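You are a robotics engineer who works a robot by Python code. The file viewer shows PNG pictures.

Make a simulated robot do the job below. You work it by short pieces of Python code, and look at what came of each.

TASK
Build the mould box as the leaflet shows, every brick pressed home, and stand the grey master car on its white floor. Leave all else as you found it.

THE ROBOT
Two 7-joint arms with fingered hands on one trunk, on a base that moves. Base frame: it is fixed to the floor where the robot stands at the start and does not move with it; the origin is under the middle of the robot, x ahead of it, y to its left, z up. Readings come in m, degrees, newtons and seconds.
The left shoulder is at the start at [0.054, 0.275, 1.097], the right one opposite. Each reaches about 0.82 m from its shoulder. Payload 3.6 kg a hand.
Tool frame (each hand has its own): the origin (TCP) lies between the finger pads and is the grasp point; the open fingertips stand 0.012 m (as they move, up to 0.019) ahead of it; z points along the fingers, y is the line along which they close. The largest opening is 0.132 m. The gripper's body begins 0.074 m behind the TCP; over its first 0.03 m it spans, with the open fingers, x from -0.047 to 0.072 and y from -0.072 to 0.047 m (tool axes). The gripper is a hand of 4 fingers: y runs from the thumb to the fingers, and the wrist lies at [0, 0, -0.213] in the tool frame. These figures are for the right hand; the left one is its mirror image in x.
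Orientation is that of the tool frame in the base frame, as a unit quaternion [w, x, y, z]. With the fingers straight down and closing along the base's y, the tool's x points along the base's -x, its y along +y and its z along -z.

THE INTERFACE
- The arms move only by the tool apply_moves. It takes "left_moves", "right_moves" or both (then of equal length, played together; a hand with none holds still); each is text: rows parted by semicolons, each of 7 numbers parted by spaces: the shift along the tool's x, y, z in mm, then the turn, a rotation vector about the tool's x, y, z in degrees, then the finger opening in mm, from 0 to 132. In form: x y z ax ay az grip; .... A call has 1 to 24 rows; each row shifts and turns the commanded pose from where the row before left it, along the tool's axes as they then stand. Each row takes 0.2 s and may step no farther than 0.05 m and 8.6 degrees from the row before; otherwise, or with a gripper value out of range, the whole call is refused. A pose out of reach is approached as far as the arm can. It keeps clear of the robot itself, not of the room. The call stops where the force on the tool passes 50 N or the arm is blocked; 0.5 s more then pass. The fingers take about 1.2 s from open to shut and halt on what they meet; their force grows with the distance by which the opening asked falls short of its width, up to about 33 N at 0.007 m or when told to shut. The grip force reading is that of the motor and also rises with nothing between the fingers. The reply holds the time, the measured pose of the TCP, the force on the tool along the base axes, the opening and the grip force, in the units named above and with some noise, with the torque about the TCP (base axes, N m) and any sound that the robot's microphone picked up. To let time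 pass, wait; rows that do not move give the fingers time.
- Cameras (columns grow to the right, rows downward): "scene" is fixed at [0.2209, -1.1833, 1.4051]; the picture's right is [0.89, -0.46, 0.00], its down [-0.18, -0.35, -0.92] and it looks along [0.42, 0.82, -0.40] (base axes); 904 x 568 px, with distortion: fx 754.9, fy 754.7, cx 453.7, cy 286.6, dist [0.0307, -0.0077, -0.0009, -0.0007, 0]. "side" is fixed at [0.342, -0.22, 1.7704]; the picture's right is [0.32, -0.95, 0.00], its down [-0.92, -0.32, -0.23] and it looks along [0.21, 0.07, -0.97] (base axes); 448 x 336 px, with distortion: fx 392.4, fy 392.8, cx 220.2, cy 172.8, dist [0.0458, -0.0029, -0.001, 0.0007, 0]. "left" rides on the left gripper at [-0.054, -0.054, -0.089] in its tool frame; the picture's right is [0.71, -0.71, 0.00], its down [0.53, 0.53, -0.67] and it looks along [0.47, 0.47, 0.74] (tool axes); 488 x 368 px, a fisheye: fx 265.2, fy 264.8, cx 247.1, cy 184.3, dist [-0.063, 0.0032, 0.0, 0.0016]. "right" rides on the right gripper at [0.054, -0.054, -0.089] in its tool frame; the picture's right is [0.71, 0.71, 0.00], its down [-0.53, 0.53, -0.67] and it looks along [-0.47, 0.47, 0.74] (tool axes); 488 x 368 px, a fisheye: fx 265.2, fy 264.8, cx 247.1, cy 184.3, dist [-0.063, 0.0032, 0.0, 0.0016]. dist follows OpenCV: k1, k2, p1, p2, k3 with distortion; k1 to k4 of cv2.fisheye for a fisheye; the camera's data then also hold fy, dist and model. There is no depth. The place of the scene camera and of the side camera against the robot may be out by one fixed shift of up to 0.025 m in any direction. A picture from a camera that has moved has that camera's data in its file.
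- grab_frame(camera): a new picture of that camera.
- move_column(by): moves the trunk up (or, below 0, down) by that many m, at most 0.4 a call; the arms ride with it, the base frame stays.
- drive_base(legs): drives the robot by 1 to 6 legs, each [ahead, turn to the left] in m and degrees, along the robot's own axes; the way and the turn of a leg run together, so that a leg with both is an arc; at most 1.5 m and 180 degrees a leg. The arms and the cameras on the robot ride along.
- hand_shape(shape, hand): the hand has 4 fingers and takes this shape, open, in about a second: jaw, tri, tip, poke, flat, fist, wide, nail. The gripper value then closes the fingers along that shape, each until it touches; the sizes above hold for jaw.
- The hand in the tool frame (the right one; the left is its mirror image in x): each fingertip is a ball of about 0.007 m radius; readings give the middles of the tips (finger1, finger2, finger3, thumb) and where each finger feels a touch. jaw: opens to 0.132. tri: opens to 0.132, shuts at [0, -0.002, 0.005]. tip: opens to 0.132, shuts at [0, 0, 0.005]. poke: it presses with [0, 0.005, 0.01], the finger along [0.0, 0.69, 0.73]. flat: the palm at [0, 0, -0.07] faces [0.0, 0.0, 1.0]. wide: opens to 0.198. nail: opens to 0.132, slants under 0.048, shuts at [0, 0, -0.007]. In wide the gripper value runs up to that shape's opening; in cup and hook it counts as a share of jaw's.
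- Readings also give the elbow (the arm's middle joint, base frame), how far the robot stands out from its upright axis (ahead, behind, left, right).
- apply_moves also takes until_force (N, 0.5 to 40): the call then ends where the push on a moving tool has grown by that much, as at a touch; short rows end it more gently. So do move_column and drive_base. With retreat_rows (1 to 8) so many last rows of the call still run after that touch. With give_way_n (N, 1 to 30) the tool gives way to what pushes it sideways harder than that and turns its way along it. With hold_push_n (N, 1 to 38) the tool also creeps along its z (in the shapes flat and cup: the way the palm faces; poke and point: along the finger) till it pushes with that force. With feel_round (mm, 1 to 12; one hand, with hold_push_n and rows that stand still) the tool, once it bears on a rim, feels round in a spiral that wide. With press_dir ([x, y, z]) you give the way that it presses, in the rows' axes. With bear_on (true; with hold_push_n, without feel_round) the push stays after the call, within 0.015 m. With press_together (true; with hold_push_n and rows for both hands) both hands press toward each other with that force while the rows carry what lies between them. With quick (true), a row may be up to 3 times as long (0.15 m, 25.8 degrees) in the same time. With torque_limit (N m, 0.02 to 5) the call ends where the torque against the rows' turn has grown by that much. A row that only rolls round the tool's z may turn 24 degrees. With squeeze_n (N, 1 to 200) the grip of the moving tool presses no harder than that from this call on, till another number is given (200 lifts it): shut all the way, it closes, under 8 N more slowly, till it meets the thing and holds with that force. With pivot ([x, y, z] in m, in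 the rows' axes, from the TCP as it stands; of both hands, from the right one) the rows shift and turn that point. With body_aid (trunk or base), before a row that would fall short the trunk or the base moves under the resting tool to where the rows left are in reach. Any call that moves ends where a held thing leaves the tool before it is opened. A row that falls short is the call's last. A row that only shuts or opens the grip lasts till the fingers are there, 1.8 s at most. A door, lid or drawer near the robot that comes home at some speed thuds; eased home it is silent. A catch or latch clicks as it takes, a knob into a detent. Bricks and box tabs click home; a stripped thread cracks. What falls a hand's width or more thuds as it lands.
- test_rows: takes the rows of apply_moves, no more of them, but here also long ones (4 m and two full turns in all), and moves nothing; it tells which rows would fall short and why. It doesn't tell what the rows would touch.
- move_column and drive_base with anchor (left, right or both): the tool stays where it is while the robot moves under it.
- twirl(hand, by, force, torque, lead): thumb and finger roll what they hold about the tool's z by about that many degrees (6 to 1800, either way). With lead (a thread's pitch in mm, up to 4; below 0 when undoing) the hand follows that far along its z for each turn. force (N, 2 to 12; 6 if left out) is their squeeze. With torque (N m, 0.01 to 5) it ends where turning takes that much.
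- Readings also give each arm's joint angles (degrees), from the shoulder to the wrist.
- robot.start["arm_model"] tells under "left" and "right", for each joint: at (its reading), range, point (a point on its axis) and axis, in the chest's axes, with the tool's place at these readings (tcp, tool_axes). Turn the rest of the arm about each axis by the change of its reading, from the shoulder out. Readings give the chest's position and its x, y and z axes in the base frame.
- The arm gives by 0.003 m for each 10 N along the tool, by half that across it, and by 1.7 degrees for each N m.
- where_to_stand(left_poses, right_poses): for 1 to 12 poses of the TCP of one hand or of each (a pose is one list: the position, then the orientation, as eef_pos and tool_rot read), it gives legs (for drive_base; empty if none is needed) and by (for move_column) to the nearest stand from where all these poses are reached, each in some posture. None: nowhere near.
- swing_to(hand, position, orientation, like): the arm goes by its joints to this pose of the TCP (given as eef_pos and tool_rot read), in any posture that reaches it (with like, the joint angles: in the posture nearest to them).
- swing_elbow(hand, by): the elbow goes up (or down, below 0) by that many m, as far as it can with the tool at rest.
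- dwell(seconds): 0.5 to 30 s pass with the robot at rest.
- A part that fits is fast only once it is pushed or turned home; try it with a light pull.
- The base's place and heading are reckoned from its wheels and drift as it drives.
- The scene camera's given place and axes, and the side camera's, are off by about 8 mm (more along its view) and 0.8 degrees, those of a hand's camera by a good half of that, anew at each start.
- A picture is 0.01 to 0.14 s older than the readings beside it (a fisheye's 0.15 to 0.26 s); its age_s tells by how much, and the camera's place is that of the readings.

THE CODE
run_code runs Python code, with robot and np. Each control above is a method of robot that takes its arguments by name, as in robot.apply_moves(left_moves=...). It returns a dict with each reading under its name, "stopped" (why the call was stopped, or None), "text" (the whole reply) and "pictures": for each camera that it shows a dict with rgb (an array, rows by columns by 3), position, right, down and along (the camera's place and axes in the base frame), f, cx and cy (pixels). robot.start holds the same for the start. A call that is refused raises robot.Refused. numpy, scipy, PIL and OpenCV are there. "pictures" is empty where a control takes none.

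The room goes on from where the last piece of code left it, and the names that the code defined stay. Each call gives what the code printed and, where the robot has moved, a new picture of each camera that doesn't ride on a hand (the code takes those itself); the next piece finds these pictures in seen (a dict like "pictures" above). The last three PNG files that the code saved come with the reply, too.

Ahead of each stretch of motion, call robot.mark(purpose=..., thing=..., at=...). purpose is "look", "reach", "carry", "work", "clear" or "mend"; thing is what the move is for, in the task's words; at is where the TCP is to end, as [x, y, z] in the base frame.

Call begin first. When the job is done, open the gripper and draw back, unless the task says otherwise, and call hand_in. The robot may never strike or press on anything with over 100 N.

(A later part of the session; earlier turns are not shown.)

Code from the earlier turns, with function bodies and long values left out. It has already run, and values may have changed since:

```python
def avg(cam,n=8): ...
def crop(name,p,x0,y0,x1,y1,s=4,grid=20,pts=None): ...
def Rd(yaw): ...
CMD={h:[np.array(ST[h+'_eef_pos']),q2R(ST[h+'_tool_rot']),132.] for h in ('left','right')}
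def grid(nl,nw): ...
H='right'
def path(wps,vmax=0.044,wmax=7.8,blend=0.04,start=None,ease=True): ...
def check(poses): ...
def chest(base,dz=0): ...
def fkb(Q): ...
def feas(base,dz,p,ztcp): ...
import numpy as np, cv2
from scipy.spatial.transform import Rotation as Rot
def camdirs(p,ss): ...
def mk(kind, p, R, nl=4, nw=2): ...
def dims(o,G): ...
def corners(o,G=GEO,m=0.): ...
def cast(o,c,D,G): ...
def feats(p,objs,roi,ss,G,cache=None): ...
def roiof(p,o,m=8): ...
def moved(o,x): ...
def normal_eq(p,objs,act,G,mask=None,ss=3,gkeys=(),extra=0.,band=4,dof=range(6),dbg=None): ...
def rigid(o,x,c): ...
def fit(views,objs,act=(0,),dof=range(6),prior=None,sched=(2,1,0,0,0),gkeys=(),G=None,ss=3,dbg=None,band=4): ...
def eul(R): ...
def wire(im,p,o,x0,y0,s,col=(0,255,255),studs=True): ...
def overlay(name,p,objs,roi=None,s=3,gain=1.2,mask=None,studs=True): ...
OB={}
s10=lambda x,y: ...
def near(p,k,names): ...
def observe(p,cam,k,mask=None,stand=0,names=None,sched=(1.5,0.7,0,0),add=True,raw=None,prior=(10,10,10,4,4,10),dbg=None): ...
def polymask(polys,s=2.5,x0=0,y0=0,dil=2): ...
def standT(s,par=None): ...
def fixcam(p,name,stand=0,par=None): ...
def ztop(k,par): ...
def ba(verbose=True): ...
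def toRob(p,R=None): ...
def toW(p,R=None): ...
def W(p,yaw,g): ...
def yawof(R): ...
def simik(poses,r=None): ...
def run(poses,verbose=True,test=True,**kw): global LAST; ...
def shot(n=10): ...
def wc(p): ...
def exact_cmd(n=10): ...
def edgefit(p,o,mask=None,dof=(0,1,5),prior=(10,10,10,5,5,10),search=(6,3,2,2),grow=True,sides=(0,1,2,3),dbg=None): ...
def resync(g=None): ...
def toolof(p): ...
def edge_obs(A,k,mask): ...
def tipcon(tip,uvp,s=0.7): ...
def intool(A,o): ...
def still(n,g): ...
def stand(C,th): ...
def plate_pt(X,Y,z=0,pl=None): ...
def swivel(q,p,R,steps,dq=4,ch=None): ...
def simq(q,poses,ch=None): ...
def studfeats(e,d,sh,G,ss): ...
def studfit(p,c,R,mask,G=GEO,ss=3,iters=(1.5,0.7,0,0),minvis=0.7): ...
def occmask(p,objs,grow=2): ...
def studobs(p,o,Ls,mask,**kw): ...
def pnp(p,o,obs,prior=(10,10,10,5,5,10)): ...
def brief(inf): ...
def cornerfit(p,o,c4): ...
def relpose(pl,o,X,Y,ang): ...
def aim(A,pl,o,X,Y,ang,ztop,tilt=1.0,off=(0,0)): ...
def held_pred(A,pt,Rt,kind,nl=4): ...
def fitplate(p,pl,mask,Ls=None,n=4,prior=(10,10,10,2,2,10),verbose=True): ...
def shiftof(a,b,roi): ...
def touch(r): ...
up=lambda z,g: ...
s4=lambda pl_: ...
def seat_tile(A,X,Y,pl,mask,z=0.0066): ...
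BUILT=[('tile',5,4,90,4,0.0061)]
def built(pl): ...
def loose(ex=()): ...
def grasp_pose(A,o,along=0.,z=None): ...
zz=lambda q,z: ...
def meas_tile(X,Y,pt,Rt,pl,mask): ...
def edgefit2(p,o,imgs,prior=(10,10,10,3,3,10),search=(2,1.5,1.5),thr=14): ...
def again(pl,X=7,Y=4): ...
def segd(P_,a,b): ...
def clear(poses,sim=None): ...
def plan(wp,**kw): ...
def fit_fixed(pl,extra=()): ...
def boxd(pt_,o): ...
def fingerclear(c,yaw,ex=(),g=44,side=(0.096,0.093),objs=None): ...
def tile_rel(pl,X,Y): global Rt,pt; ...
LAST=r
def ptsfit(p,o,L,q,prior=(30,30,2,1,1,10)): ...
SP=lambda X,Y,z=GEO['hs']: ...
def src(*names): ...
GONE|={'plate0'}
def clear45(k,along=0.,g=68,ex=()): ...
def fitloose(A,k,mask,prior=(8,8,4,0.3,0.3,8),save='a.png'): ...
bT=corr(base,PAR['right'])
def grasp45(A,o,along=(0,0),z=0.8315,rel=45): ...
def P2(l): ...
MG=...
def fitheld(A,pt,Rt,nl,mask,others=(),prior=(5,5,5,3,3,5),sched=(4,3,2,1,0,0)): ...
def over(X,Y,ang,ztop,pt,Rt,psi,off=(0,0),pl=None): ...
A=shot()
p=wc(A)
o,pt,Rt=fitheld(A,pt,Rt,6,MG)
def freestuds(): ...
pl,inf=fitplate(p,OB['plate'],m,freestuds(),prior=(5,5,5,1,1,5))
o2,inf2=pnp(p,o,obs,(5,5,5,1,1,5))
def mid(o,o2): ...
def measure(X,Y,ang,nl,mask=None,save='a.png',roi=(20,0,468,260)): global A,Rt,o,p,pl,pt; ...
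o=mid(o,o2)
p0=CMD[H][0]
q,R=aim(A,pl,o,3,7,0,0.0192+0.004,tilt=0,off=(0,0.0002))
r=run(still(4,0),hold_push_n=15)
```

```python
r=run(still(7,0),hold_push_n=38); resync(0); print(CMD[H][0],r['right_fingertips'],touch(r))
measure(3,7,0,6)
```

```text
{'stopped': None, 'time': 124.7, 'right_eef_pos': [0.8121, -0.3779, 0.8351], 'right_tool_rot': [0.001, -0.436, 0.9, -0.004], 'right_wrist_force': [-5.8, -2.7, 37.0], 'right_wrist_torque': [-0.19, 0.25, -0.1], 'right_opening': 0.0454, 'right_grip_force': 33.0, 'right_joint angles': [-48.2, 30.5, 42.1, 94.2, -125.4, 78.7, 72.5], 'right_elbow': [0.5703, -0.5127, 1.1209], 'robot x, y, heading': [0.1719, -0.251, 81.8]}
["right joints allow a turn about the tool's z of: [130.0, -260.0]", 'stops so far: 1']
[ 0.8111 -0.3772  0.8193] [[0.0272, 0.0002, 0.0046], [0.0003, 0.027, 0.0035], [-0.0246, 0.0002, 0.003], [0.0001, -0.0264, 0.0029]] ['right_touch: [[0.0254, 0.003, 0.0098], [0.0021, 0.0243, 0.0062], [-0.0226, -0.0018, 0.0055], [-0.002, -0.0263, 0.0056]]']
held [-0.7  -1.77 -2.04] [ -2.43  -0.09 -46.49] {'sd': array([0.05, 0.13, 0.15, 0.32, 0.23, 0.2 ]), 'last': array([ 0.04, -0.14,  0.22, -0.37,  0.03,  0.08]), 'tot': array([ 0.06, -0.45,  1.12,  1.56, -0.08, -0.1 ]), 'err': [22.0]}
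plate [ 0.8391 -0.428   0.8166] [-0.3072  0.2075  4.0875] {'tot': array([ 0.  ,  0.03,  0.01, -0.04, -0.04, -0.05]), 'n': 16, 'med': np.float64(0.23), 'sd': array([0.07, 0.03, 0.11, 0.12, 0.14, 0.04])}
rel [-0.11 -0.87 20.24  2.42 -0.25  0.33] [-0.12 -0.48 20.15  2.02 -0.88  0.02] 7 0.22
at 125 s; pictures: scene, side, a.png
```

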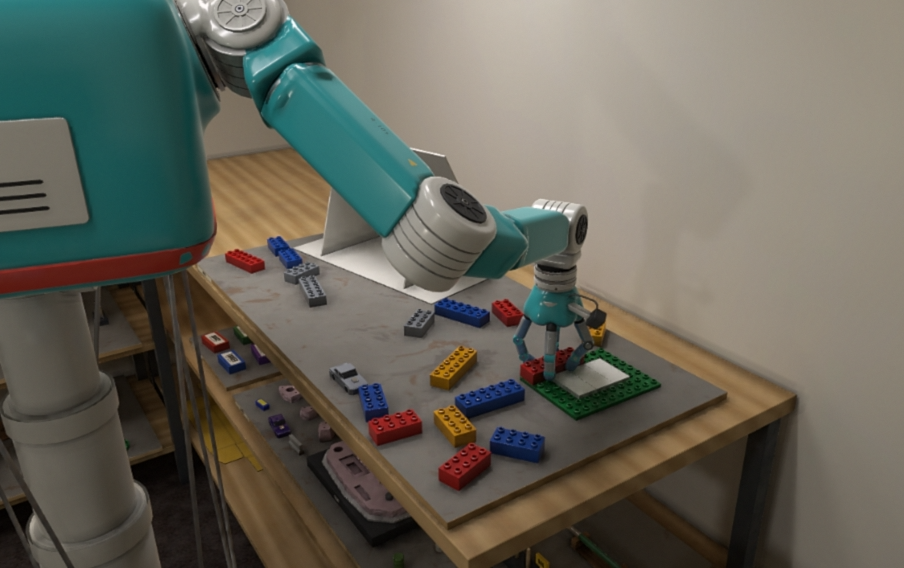

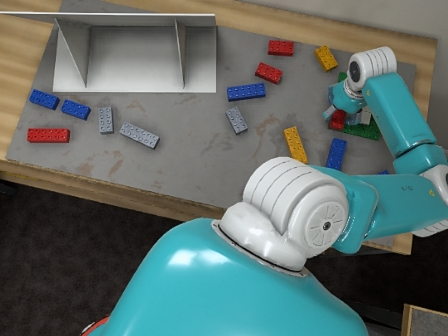

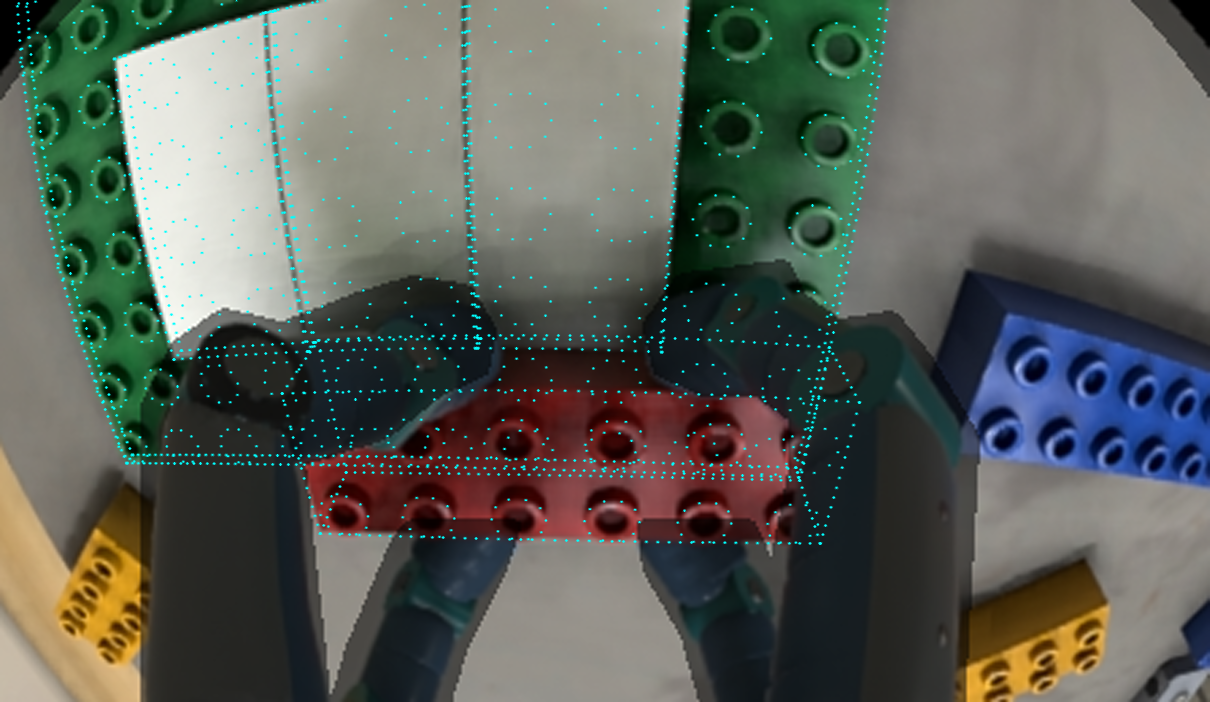

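```python
q=CMD[H][0].copy(); R=CMD[H][1]
r=run([(q-[0,0,0.0013],R,0),(q-[0,0,0.0026],R,0)]+[(q-[0,0,0.0026],R,0)]*2); print(CMD[H][0],r['right_fingertips'],touch(r))
measure(3,7,0,6)
```

```text
{'stopped': None, 'time': 125.6, 'right_eef_pos': [0.8121, -0.3779, 0.835], 'right_tool_rot': [0.0, -0.435, 0.9, -0.005], 'right_wrist_force': [-5.5, -2.8, 41.0], 'right_wrist_torque': [-0.23, 0.35, -0.09], 'right_opening': 0.0454, 'right_grip_force': 32.7, 'right_joint angles': [-48.1, 30.5, 42.0, 94.0, -125.5, 78.7, 72.6], 'right_elbow': [0.5703, -0.5127, 1.1209], 'robot x, y, heading': [0.1719, -0.251, 81.8]}
["right joints allow a turn about the tool's z of: [130.0, -260.0]", 'stops so far: 1']
[ 0.8111 -0.3772  0.8167] [[0.0272, 0.0002, 0.0046], [0.0003, 0.027, 0.0035], [-0.0246, 0.0002, 0.003], [0.0001, -0.0264, 0.0029]] ['right_touch: [[0.0255, 0.0027, 0.0099], [0.0017, 0.026, 0.0061], [-0.0224, -0.0029, 0.0055], [-0.0019, -0.0253, 0.0058]]']
held [-0.72 -1.72 -1.99] [ -2.61  -0.02 -46.58] {'sd': array([0.05, 0.13, 0.15, 0.33, 0.24, 0.2 ]), 'last': array([ 0.03, -0.15,  0.23, -0.44,  0.12,  0.16]), 'tot': array([-0.03,  0.06, -0.06,  0.18, -0.06, -0.09]), 'err': [21.9]}
plate [ 0.8391 -0.4279  0.8167] [-0.2622  0.0871  4.0874] {'tot': array([ 0.02,  0.  ,  0.02, -0.  ,  0.02,  0.  ]), 'n': 16, 'med': np.float64(0.21), 'sd': array([0.06, 0.03, 0.1 , 0.12, 0.14, 0.03])}
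rel [-0.09 -0.77 20.05  2.47 -0.21  0.24] [-0.08 -0.58 20.16  1.64 -0.75  0.07] 7 0.22
at 126 s; pictures: scene, side, a.png
```

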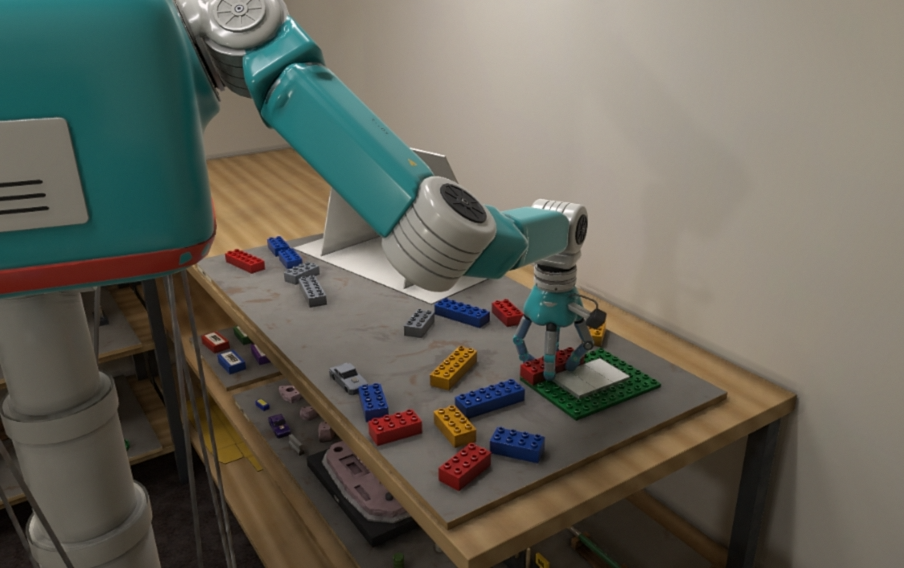

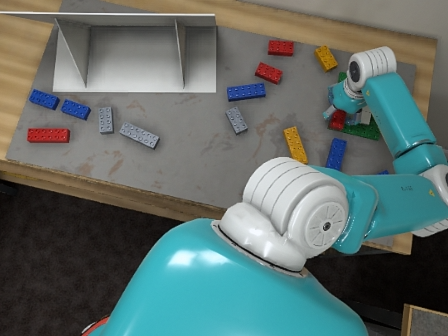

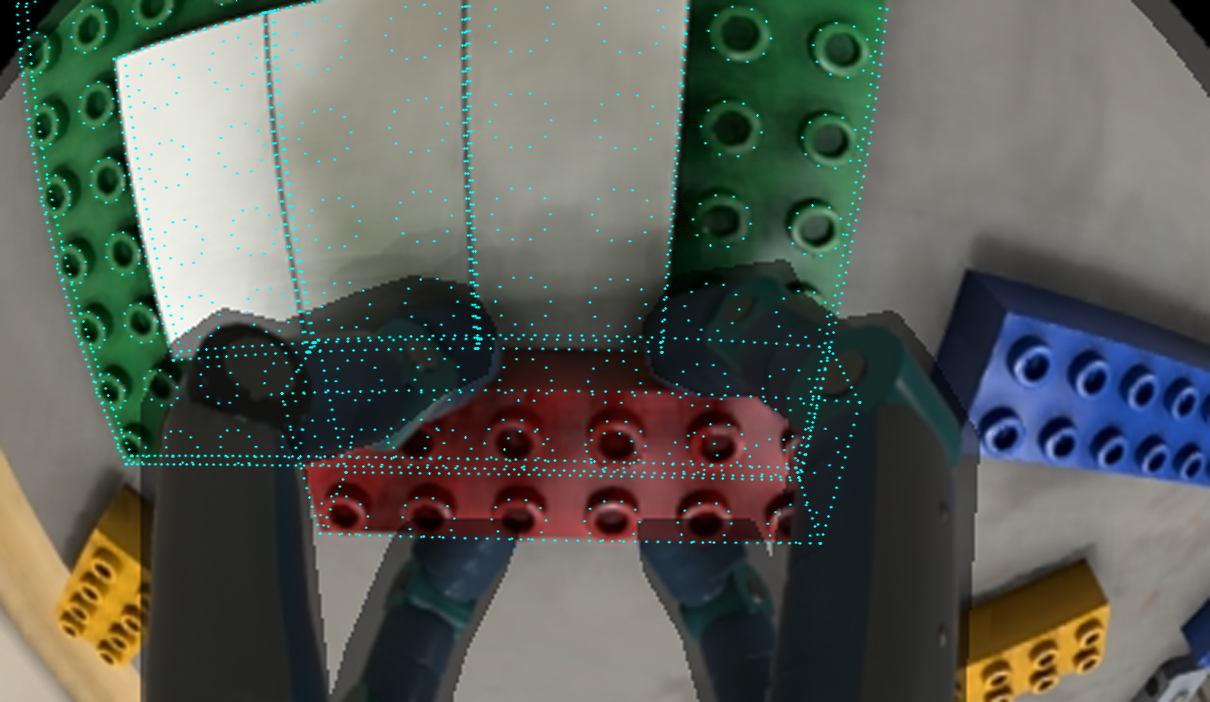

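```python
crop('b.png',A,90,70,380,240,s=4,grid=20)
bl=built(pl)
for z in (0.0192,0.0202):
    o0=mk('brick',plate_pt(3,7,z,pl),pl['R'],6)
    os_,inf=fit([(p,MG)],[o0]+bl+[pl],act=(0,),prior=(5,5,5,5,5,5),sched=(2,1,0,0,0,0)); print(np.round(np.r_[relpose(pl,os_[0],3,7,0)],2),brief(inf))
    obs=studobs(p,os_[0],grid(6,2),MG); o2,inf2=pnp(p,o0,obs,(5,5,5,5,5,5)); print(np.round(np.r_[relpose(pl,o2,3,7,0)],2),brief(inf2))
S8=avg('scene',10); crop('c.png',S8,490,320,680,430,s=6,grid=20)
print(LAST['text'])
```

```text
[-0.06 -1.04 20.4   1.31 -0.2   0.37] {'sd': array([0.05, 0.11, 0.13, 0.29, 0.21, 0.18]), 'last': array([ 0.01, -0.03,  0.05, -0.06,  0.07,  0.05]), 'tot': array([ 0.02, -1.03,  1.21,  1.32, -0.11,  0.37]), 'err': [21.5]}
[-0.07 -0.6  20.17  1.41 -0.79  0.08] {'tot': array([-0.03, -0.6 ,  0.97,  1.46, -0.68,  0.08]), 'n': 7, 'med': np.float64(0.19), 'sd': array([0.04, 0.19, 0.22, 0.41, 0.29, 0.22])}
[-0.06 -1.01 20.37  1.28 -0.26  0.32] {'sd': array([0.05, 0.11, 0.13, 0.28, 0.22, 0.18]), 'last': array([-0.  ,  0.01, -0.02, -0.01, -0.02, -0.02]), 'tot': array([ 0.01, -1.01,  0.17,  1.29, -0.16,  0.32]), 'err': [21.5]}
[-0.07 -0.63 20.2   1.42 -0.74  0.08] {'tot': array([-0.03, -0.63, -0.  ,  1.47, -0.64,  0.08]), 'n': 7, 'med': np.float64(0.19), 'sd': array([0.04, 0.2 , 0.22, 0.41, 0.29, 0.23])}
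time: 125.6
left_eef_pos: [0.2634, 0.1567, 1.2309]
left_tool_rot: [0.001, -0.654, 0.756, -0.002]
left_wrist_force: [-0.6, -0.9, 0.0]
left_mean force: [0.17, -0.04, -0.06]
left_wrist_torque: [-0.01, 0.02, 0.01]
left_opening: 0.1318
left_grip_force: 0.2
left_shape: jaw
left_fingertips: [[-0.0726, -0.0001, 0.0047], [0.0002, 0.0725, 0.0049], [0.073, -0.0001, 0.0048], [0.0006, -0.0722, 0.0054]]
left_joint angles: [105.6, 20.7, -69.6, 77.2, -75.2, 96.8, -10.1]
left_elbow: [-0.0149, 0.1199, 1.4016]
right_eef_pos: [0.8121, -0.3779, 0.835]
right_tool_rot: [0.0, -0.435, 0.9, -0.005]
right_wrist_force: [-5.5, -2.8, 41.0]
right_mean force: [-5.25, -2.98, 41.25]
right_wrist_torque: [-0.23, 0.35, -0.09]
right_opening: 0.0454
right_grip_force: 32.7
right_shape: jaw
right_fingertips: [[0.0272, 0.0002, 0.0046], [0.0003, 0.027, 0.0035], [-0.0246, 0.0002, 0.003], [0.0001, -0.0264, 0.0029]]
right_touch: [[0.0255, 0.0027, 0.0099], [0.0017, 0.026, 0.0061], [-0.0224, -0.0029, 0.0055], [-0.0019, -0.0253, 0.0058]]
right_joint angles: [-48.1, 30.5, 42.0, 94.0, -125.5, 78.7, 72.6]
right_elbow: [0.5703, -0.5127, 1.1209]
right joints allow a turn about the tool's z of: [130.0, -260.0]
trunk travel left (down, up): [-0.569, 0.107]
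robot x, y, heading: [0.1719, -0.251, 81.8]
stands out: [0.498, 0.279, 0.347, 0.709]
chest position: [0.1689, -0.2497, 1.2926]
chest axes: [[0.1428, 0.9898, -0.003], [-0.9898, 0.1427, -0.0038], [-0.0033, 0.0035, 1.0]]
stops so far: 1
at 126 s; pictures: b.png, c.png
```

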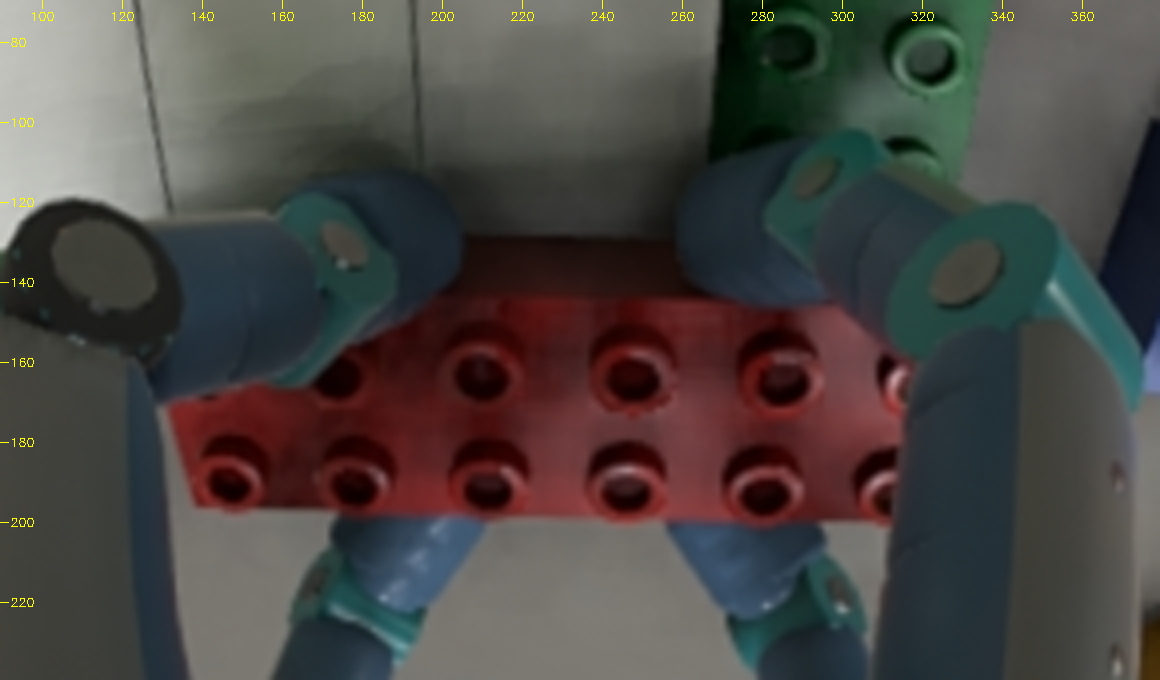

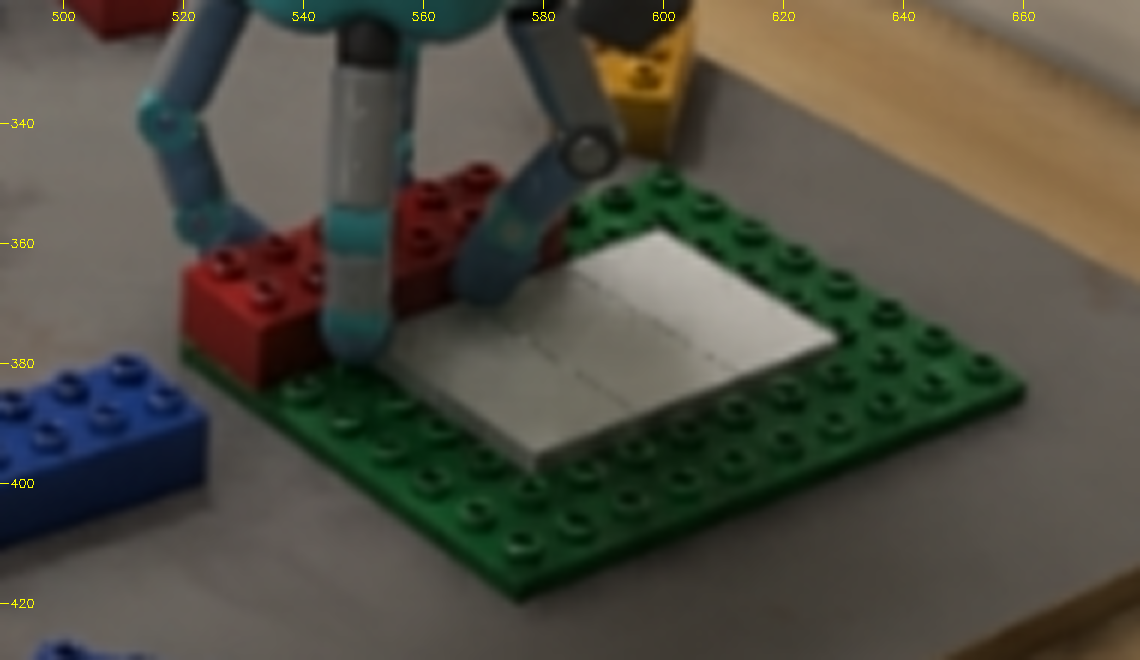

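```python
def rocked(p0,R0,rv,piv):
    dR=Rot.from_rotvec(rv,degrees=True); return piv+dR.apply(p0-piv),dR*R0
Rp=toRob(pl['p'],pl['R'])[1]
p0,R0,_=CMD[H]; piv=p0+[0.001,0,-0.017]; PRE=(p0.copy(),R0)
ps=[(*rocked(p0,R0,Rp.apply([-3,1.8,0])*t,piv),0) for t in (1/3,2/3,1,1)]
r=run(ps); print(r['right_fingertips'],touch(r))
measure(3,7,0,6)
```

```text
{'stopped': None, 'time': 126.5, 'right_eef_pos': [0.8122, -0.3766, 0.8347], 'right_tool_rot': [-0.018, -0.435, 0.9, -0.024], 'right_wrist_force': [-6.3, -4.2, 40.6], 'right_wrist_torque': [0.01, -0.02, -0.11], 'right_opening': 0.0459, 'right_grip_force': 32.4, 'right_joint angles': [-47.3, 32.0, 40.6, 93.7, -127.4, 80.8, 74.8], 'right_elbow': [0.5774, -0.5075, 1.1231], 'robot x, y, heading': [0.1719, -0.251, 81.8]}
["right joints allow a turn about the tool's z of: [130.0, -260.0]", 'heard: click', 'stops so far: 1']
[[0.0272, 0.0002, 0.0046], [0.0003, 0.027, 0.0035], [-0.0246, 0.0002, 0.003], [0.0001, -0.0264, 0.0029]] ['right_touch: [[0.0246, 0.0021, 0.0105], [0.002, 0.0255, 0.0054], [-0.0231, -0.0014, 0.0056], [-0.0022, -0.0259, 0.0052]]']
held [-0.63 -1.58 -2.  ] [ -2.2    0.74 -46.62] {'sd': array([0.05, 0.11, 0.14, 0.27, 0.22, 0.17]), 'last': array([ 0.03, -0.14,  0.23, -0.27, -0.01,  0.03]), 'tot': array([-0.18,  0.03,  0.03, -0.35, -0.79, -0.  ]), 'err': [19.2]}
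plate [ 0.8409 -0.4274  0.8177] [-0.5272  0.2128  4.1337] {'tot': array([ 0.14,  0.01,  0.3 , -0.5 ,  0.12,  0.07]), 'n': 17, 'med': np.float64(0.23), 'sd': array([0.07, 0.03, 0.09, 0.1 , 0.13, 0.03])}
rel [ 0.03  0.08 19.1  -0.52 -0.09  0.07] [ 0.03  0.33 19.11 -0.44 -0.58 -0.15] 7 0.12
at 127 s; pictures: scene, side, a.png
```

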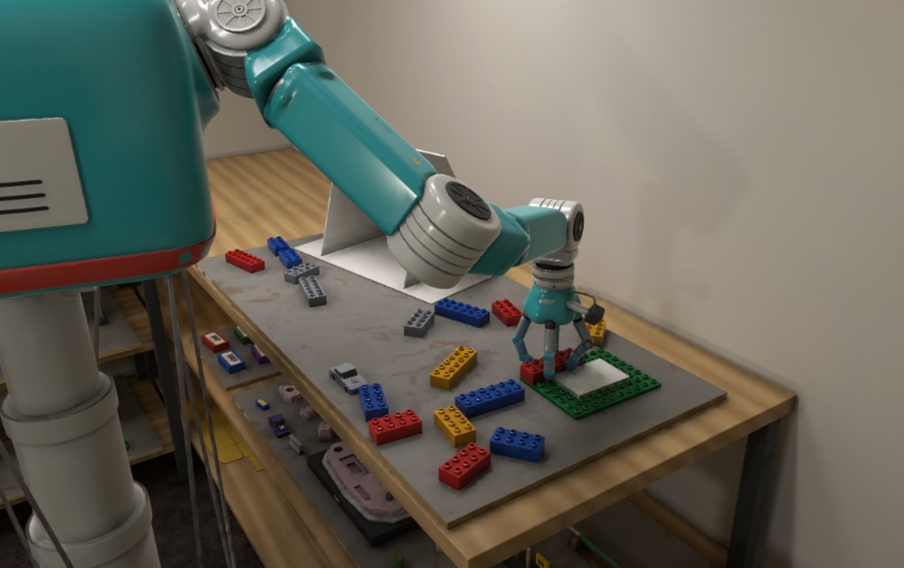

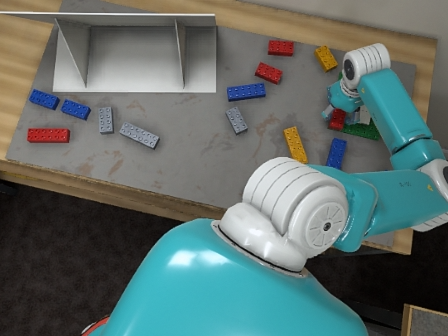

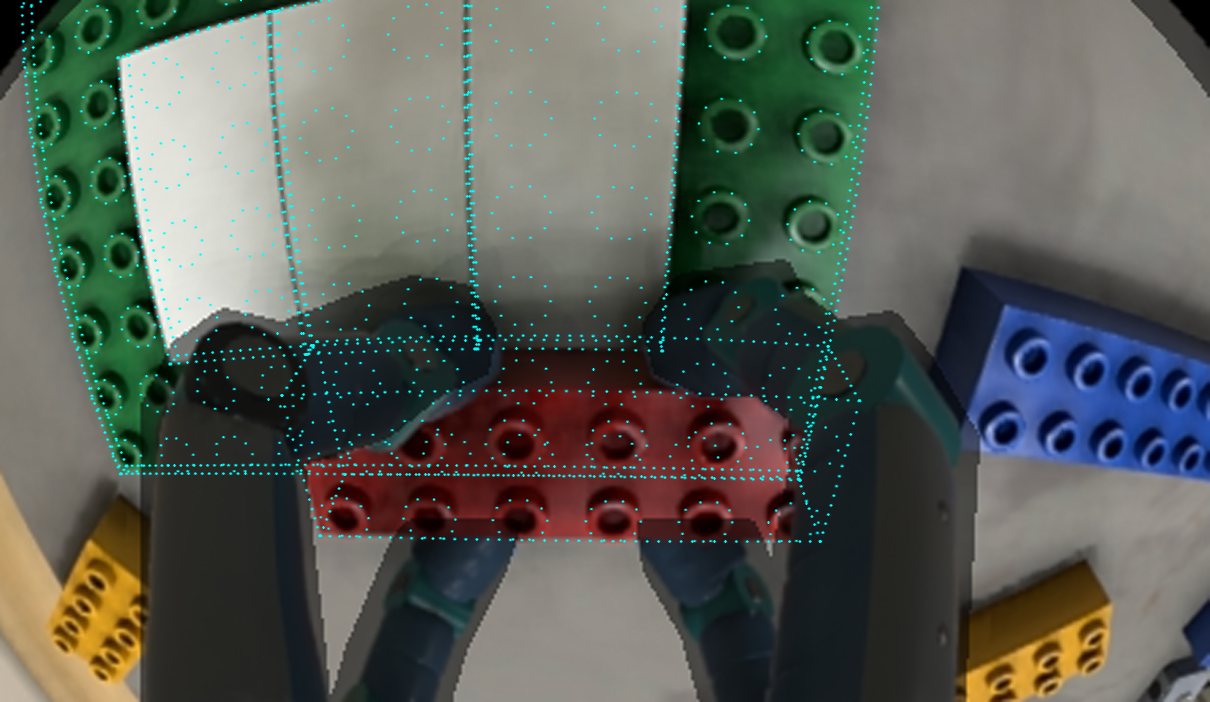

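```python
BUILT.append(('brick',3,7,0,6,0.0192))
for k in ('b4b','b4a','r4d','r4c','b6a','g4b'):
    for al in (-0.004,0,0.004): print(k,al,[(n,float(v)) for n,v in clear45(k,al,g=60)])
for k in ('r4a','r4b','r4c','r4d'):
    o_=OB[k]; y=eul(o_['R'])[2]
    for s in (-1,1): print(k,s,{a:(b[0],float(b[1])) for a,b in fingerclear(o_['p']+o_['R'].apply([s*0.014,0,0]),y,ex=(k,'plate')).items()})
```

```text
b4b -0.004 [('r4d', -0.5), ('y4b', 25.4)]
b4b 0 [('r4d', 0.8), ('y4b', 28.4)]
b4b 0.004 [('r4d', 2.0), ('y4b', 31.5)]
b4a -0.004 [('car', -6.7), ('car', 17.4)]
b4a 0 [('car', -2.8), ('r4c', 14.1)]
b4a 0.004 [('car', 1.2), ('r4c', 10.1)]
r4d -0.004 [('y4b', 4.5), ('b4b', 17.6)]
r4d 0 [('y4b', 6.2), ('b4b', 21.4)]
r4d 0.004 [('y4b', 8.0), ('b4b', 25.2)]
r4c -0.004 [('b4a', 5.2), ('y4b', 15.8)]
r4c 0 [('b4a', 6.0), ('b4a', 14.6)]
r4c 0.004 [('b4a', 6.8), ('b4a', 11.0)]
b6a -0.004 [('g4a', 4.2), ('r4b', 13.6)]
b6a 0 [('g4a', 4.7), ('r4b', 11.4)]
b6a 0.004 [('g4a', 6.3), ('r4b', 9.2)]
g4b -0.004 [('g6', 2.7), ('b4d', 6.4)]
g4b 0 [('g6', 0.6), ('b4d', 8.2)]
g4b 0.004 [('g6', -1.6), ('b4d', 10.0)]
r4a -1 {'f1': ('r4b', 67.8), 'f3': ('y4a', 1.0), 'f1b': ('r4b', 59.0), 'f3b': ('y4a', 13.0), 'f2': ('r4b', 76.7), 'th': ('r4b', 22.3)}
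r4a 1 {'f1': ('r4b', 49.0), 'f3': ('y4a', -17.0), 'f1b': ('r4b', 43.5), 'f3b': ('y4a', -10.7), 'f2': ('y4a', 72.0), 'th': ('r4b', 32.1)}
r4b -1 {'f1': ('b6a', 79.0), 'f3': ('b6a', 75.2), 'f1b': ('b6a', 72.4), 'f3b': ('b6a', 65.1), 'f2': ('r4a', 17.8), 'th': ('b6a', 1.9)}
r4b 1 {'f1': ('b6a', 63.6), 'f3': ('y4a', 65.0), 'f1b': ('b6a', 57.0), 'f3b': ('y4a', 70.0), 'f2': ('r4a', 27.6), 'th': ('b6a', 4.9)}
r4c -1 {'f1': ('b6b', -22.7), 'f3': ('b4a', 57.9), 'f1b': ('b6b', -11.1), 'f3b': ('b4a', 49.0), 'f2': ('y4b', 32.0), 'th': ('b4a', 2.5)}
r4c 1 {'f1': ('y4b', -8.0), 'f3': ('b4a', 81.5), 'f1b': ('y4b', -7.9), 'f3b': ('b4a', 71.0), 'f2': ('b4a', 57.7), 'th': ('b4a', 0.8)}
r4d -1 {'f1': ('b4b', 16.8), 'f3': ('y4b', 108.2), 'f1b': ('b4b', 5.4), 'f3b': ('y4b', 97.0), 'f2': ('b4b', 33.9), 'th': ('y4b', 11.5)}
r4d 1 {'f1': ('b4b', -9.8), 'f3': ('y4b', 134.7), 'f1b': ('b4b', -15.2), 'f3b': ('y4b', 123.3), 'f2': ('b4b', 60.5), 'th': ('y4b', 37.4)}
at 127 s; pictures: none, as the robot has not moved
```

```python
def release(g=58,dz=0.0008,R=None,thing='brick'):
    """take the push off and open a little"""
    p0,R0,g0=CMD[H]; z=LAST['right_eef_pos'][2]+dz; R=R or R0
    q=zz(p0,z); robot.mark(purpose='clear',thing=thing,at=list(map(float,q+[0,0,0.03])))
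    r=run([(zz(p0,(p0[2]+z)/2),R0,g0),(q,R,g0),(q,R,g)],verbose=False)
    print('released',r['stopped'],r['right_eef_pos'],r['right_wrist_force'],r['right_opening'],r['right_fingertips'],touch(r),[l for l in r['text'].split('\n') if 'heard' in l])
    return r
r=release(R=Rot.from_quat([CMD[H][1].as_quat(),CMD[H][1].as_quat(),PRE[1].as_quat()]).mean(),thing='red 2x6 brick')
```

```text
released None [0.8114, -0.3767, 0.8348] [0.0, 0.4, 3.0] 0.0553 [[0.0324, 0.0, 0.0055], [0.0004, 0.0321, 0.0043], [-0.0314, 0.0002, 0.0033], [-0.0002, -0.0318, 0.0042]] ['right_touch: [-, -, -, [-0.0042, -0.034, 0.0107]]'] []
at 129 s; pictures: scene, side
```

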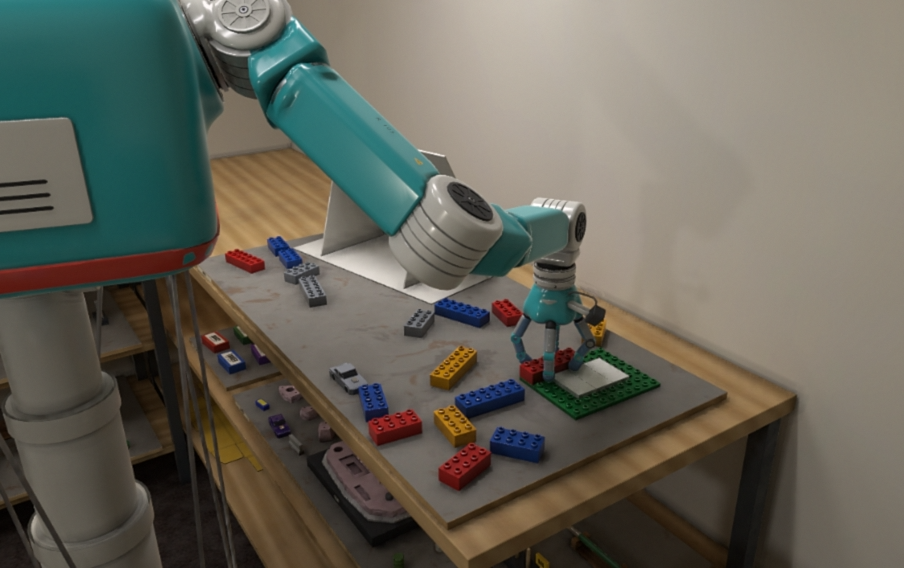

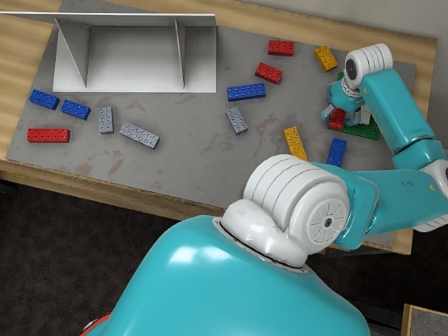

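```python
def goto(k,psi,along=0.,g=62,z=0.875,up=0.872,thing='brick',go=True,via=()):
    o=OB[k]; y=eul(o['R'])[2]+45; y=psi+(y-psi+45)%90-45; c=o['p']+o['R'].apply([along,0,0])
    p0,R0,g0=CMD[H]; q,R,_=W(zz(c,z),y,g)
    wp=[(zz(p0,p0[2]+0.022),R0,g0),(zz(p0,max(up,p0[2]+0.035)),Rd(yawof(R0)),g0)]+list(via)+[(zz(q,max(z,up)),R,g)]+([(q,R,g)] if up>z else [])
    ps=plan(wp,blend=0.02,vmax=0.04)
    if go:
        robot.mark(purpose='reach',thing=thing,at=list(map(float,q))); r=run(ps); print(r['right_fingertips'])
    return ps
ps=goto('b4b',0,0.003,go=False); ps=goto('b4b',90,0.003,go=False)
```

```text
9 rows; every row is in reach ; stand (np.float64(0.262), 'fore', 0) ; joints [ -63.   -1.   43.   97. -126.   82.   75.] [ -50.   32.   58.  113. -123.   84.  104.] end [ -63.   -1.   58.  113. -126.   84.  104.] err 0.0001
7 rows; every row is in reach ; stand (np.float64(0.262), 'fore', 0) ; joints [ -63.   -1.   43.   97. -126.   78.   14.] [ -50.   32.   58.  113. -121.   84.   75.] end [ -63.   -1.   58.  113. -126.   84.   14.] err 0.0002
at 129 s; pictures: scene, side
```

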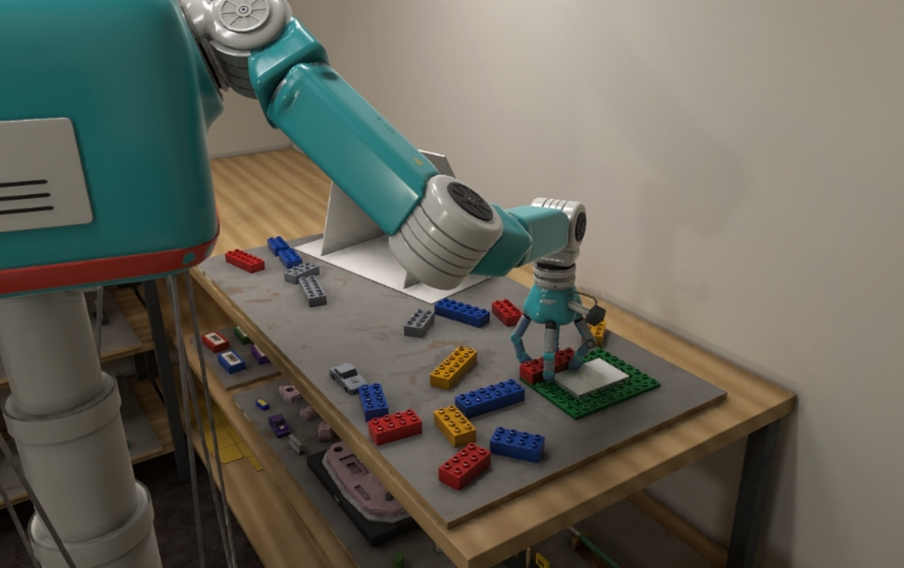

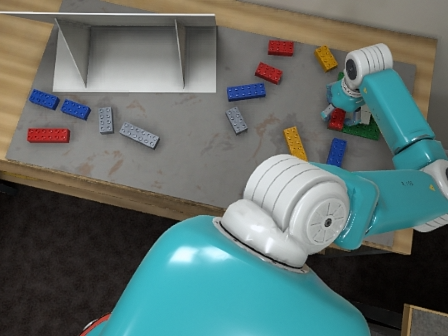

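```python
def goto(k,psi,along=0.,g=62,z=0.875,up=0.875,thing='brick',go=True,via=(),rel=45):
    o=OB[k]; y=eul(o['R'])[2]+rel; y=psi+(y-psi+45)%90-45; c=o['p']+o['R'].apply([along,0,0])
    p0,R0,g0=CMD[H]; q,R,_=W(zz(c,z),y,g); first=(p0+[0,0,0.02],R0,g0); up=max(up,p0[2]+0.04)
    wp=[(zz(p0,up),Rd(yawof(R0)),g0)]+list(via)+[(zz(q,max(z,min(up,z+0.02))),R,g)]+([(q,R,g)] if up>z+0.001 else [])
    ps=[first]+path(wp,blend=0.02,vmax=0.042,start=first); sim=simik(ps); Qs=np.array([s[0] for s in sim])
    print(len(ps),'rows;',check(ps),'; stand',clear(ps,sim),'; joints',np.round(Qs.min(0)),np.round(Qs.max(0)),'end',np.round(Qs[-1]))
    if go:
        robot.mark(purpose='reach',thing=thing,at=list(map(float,q))); r=run(ps); print(r['right_fingertips'])
    return ps
ps=goto('b4b',0,0.003,thing='blue 2x4 brick')
A=shot(); crop('a.png',A,0,0,488,368,s=2,grid=50)
```

```text
10 rows; every row is in reach ; stand (np.float64(0.26), 'fore', 0) ; joints [ -63.   -1.   43.   97. -126.   82.   76.] [ -50.   32.   58.  113. -123.   84.  104.] end [ -63.   -1.   58.  113. -126.   84.  104.]
{'stopped': None, 'time': 131.3, 'right_eef_pos': [0.6702, -0.5135, 0.8749], 'right_tool_rot': [0.001, 0.019, 1.0, 0.0], 'right_wrist_force': [-0.1, 0.0, 0.5], 'right_wrist_torque': [-0.01, 0.01, -0.01], 'right_opening': 0.062, 'right_grip_force': 0.0, 'right_joint angles': [-55.2, -5.0, 67.5, 112.9, -131.2, 91.0, 97.5], 'right_elbow': [0.3805, -0.5201, 1.1049], 'robot x, y, heading': [0.1719, -0.251, 81.8]}
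["right joints allow a turn about the tool's z of: [110.0, -270.0]", 'stops so far: 1']
[[0.0382, -0.0001, 0.0048], [0.0002, 0.0371, 0.0048], [-0.038, -0.0003, 0.0046], [0.0001, -0.0382, 0.0047]]
at 131 s; pictures: scene, side, a.png
```

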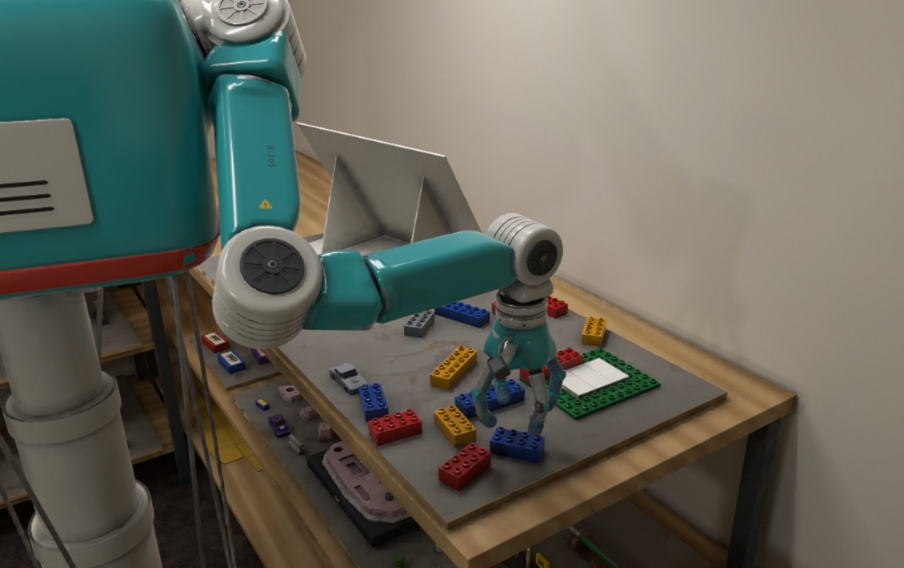

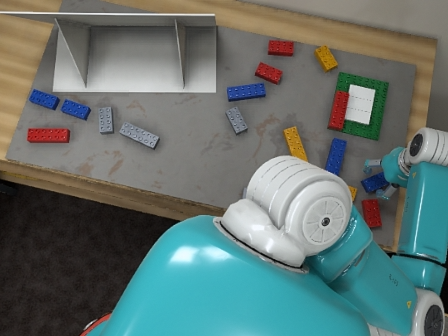

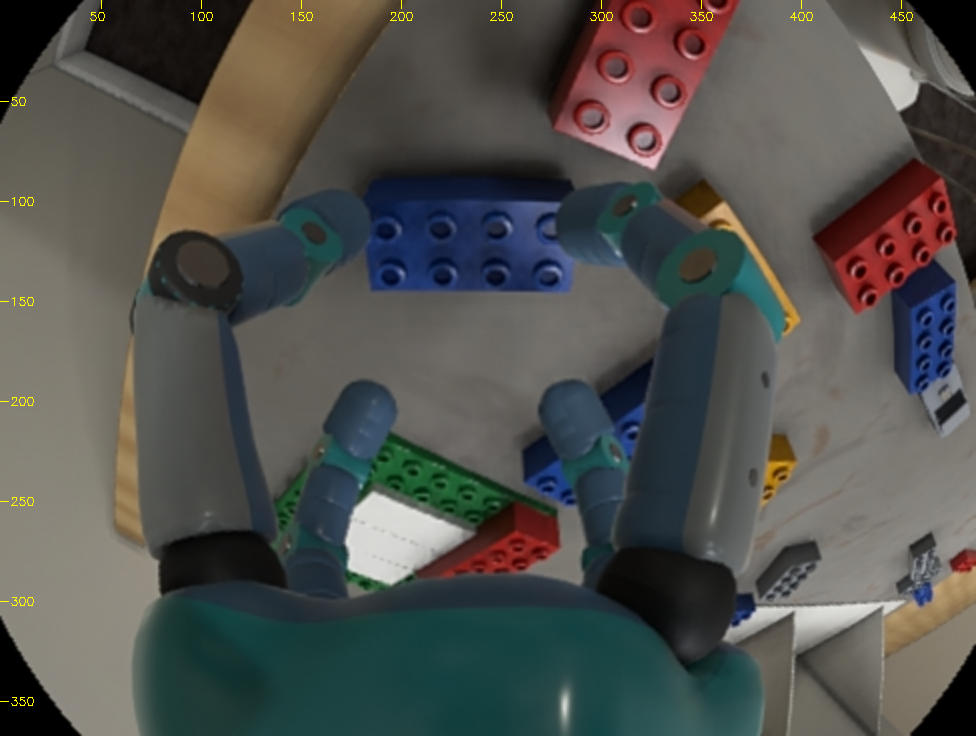

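```python
M62=polymask([P2([(146,560),(130,310),(150,255),(185,226),(225,232),(275,210),(310,188),(350,186),(372,210),(368,250),(335,275),(300,308),(240,325),(270,470),(280,535),(300,480),(322,420),(340,382),(375,376),(400,400),(395,440),(365,480),(350,560),(350,595),(580,570),(575,500),(555,450),(536,410),(548,380),(585,375),(615,425),(632,440),(655,330),(655,290),(600,262),(565,255),(552,225),(565,192),(640,178),(665,192),(705,224),(740,235),(788,325),(765,540),(740,615),(768,650),(768,736),(130,736),(132,640),(160,590)])])
def fitloose(A,k,mask,save='a.png',zfix=True):
    p=wc(A); near=[n for n in OB if n not in GONE and n not in('plate','car',k) and np.linalg.norm(OB[n]['p']-OB[k]['p'])<0.13]
    o=dict(OB[k],p=zz(OB[k]['p'],0.8295))
    os_,inf=fit([(p,mask)],[o]+[OB[n] for n in near],act=(0,),dof=(0,1,5),sched=(5,4,3,2,1,0))
    os_,inf=fit([(p,mask)],os_,act=(0,),dof=(0,1,2,5),sched=(1,0,0,0))
    o=os_[0]; print(k,np.round(o['p'],4),np.round(eul(o['R']),1),'shift',np.round((o['p']-OB[k]['p'])*1e3,1),'last',np.round(inf['last'],2),inf['err'])
    if save: overlay(save,p,os_,s=2,mask=mask)
    return o
OB['r4d']=fitloose(A,'r4d',M62,None); o=OB['b4b']=fitloose(A,'b4b',M62)
print(clear45('b4b',0.003,62),A['tcp'],A['cmd'][0])
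```

```text
r4d [ 0.5811 -0.5263  0.8291] [   0.     0.  -157.1] shift [ 2.2 -3.2 -0.1] last [-0.    0.03 -0.09  0.    0.   -0.  ] [21.7]
b4b [ 0.6603 -0.5201  0.8289] [  0.    0.  -48.8] shift [ 2.9 -3.9 -0.3] last [ 0.02  0.02 -0.05  0.    0.    0.  ] [14.2]
[('r4d', np.float64(1.6)), ('y4b', np.float64(34.8))] [ 0.6702 -0.5135  0.8749] [ 0.6701 -0.5134  0.8755]
at 131 s; pictures: a.png
```

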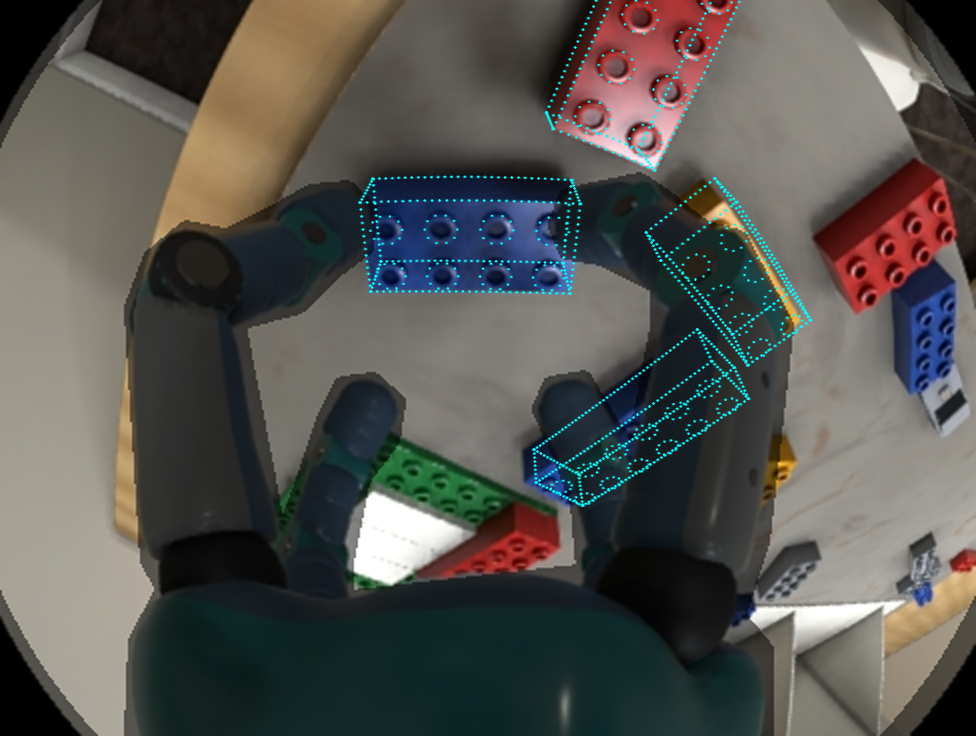

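```python
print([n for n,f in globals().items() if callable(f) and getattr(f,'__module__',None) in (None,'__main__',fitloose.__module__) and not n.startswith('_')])
def rayT(u,v):
    K=np.array([[265.2,0,247.1],[0,264.8,184.3],[0,0,1]]); d=cv2.fisheye.undistortPoints(np.array([[[u,v]]],float),K,np.array([-0.063,0.0032,0.0,0.0016]))[0,0]
    return bT['position'],bT['right']*d[0]+bT['down']*d[1]+bT['along']
def hit(u,v,ax,val):
    c,d=rayT(u/2-.25,v/2-.25); return np.round((c+d*(val-c[ax])/d[ax])*1e3,1)
for w in (0.007,0.009):
  print('grip: f1 distal',hit(595,222,1,-w),'mid',hit(672,275,1,-w),' thumb distal',hit(340,252,0,w),'mid',hit(228,272,0,w))
  print('g62: f1 distal',hit(628,205,1,-w),'mid',hit(697,265,1,-w),' thumb distal',hit(314,232,0,w),'mid',hit(203,264,0,w))
S8=avg('scene',10); crop('c.png',S8,450,340,600,490,s=7,grid=20)
crop('b.png',A,250,70,400,240,s=6,grid=20)
```

```text
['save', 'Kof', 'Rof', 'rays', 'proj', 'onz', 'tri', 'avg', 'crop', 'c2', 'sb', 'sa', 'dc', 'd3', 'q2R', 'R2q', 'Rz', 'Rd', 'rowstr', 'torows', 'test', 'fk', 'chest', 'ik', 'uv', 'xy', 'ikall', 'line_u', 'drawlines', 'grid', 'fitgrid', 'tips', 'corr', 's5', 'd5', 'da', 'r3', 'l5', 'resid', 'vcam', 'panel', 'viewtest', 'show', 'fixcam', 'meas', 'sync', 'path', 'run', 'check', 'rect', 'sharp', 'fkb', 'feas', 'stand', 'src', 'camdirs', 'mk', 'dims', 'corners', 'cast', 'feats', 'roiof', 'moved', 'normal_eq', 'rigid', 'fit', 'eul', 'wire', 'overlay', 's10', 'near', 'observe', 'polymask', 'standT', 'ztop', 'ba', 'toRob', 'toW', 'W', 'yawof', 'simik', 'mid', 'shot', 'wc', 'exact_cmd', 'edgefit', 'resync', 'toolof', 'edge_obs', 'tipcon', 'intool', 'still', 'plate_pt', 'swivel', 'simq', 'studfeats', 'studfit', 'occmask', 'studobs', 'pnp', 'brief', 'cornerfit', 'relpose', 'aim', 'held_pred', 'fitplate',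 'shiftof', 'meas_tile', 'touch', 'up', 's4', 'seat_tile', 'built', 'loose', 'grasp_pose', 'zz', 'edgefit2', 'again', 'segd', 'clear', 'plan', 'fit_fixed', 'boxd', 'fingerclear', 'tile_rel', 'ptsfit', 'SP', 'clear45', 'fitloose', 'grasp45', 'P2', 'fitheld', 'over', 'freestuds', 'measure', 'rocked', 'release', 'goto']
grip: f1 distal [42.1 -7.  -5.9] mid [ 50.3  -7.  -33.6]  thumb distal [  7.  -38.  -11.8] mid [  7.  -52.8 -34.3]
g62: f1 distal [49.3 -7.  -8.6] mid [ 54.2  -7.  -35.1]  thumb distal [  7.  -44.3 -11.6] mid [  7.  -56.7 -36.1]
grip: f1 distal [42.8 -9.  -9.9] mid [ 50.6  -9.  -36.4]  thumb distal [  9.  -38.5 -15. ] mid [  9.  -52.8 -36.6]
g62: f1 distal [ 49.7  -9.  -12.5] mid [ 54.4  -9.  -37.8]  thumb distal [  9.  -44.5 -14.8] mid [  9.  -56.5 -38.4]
at 131 s; pictures: c.png, b.png
```

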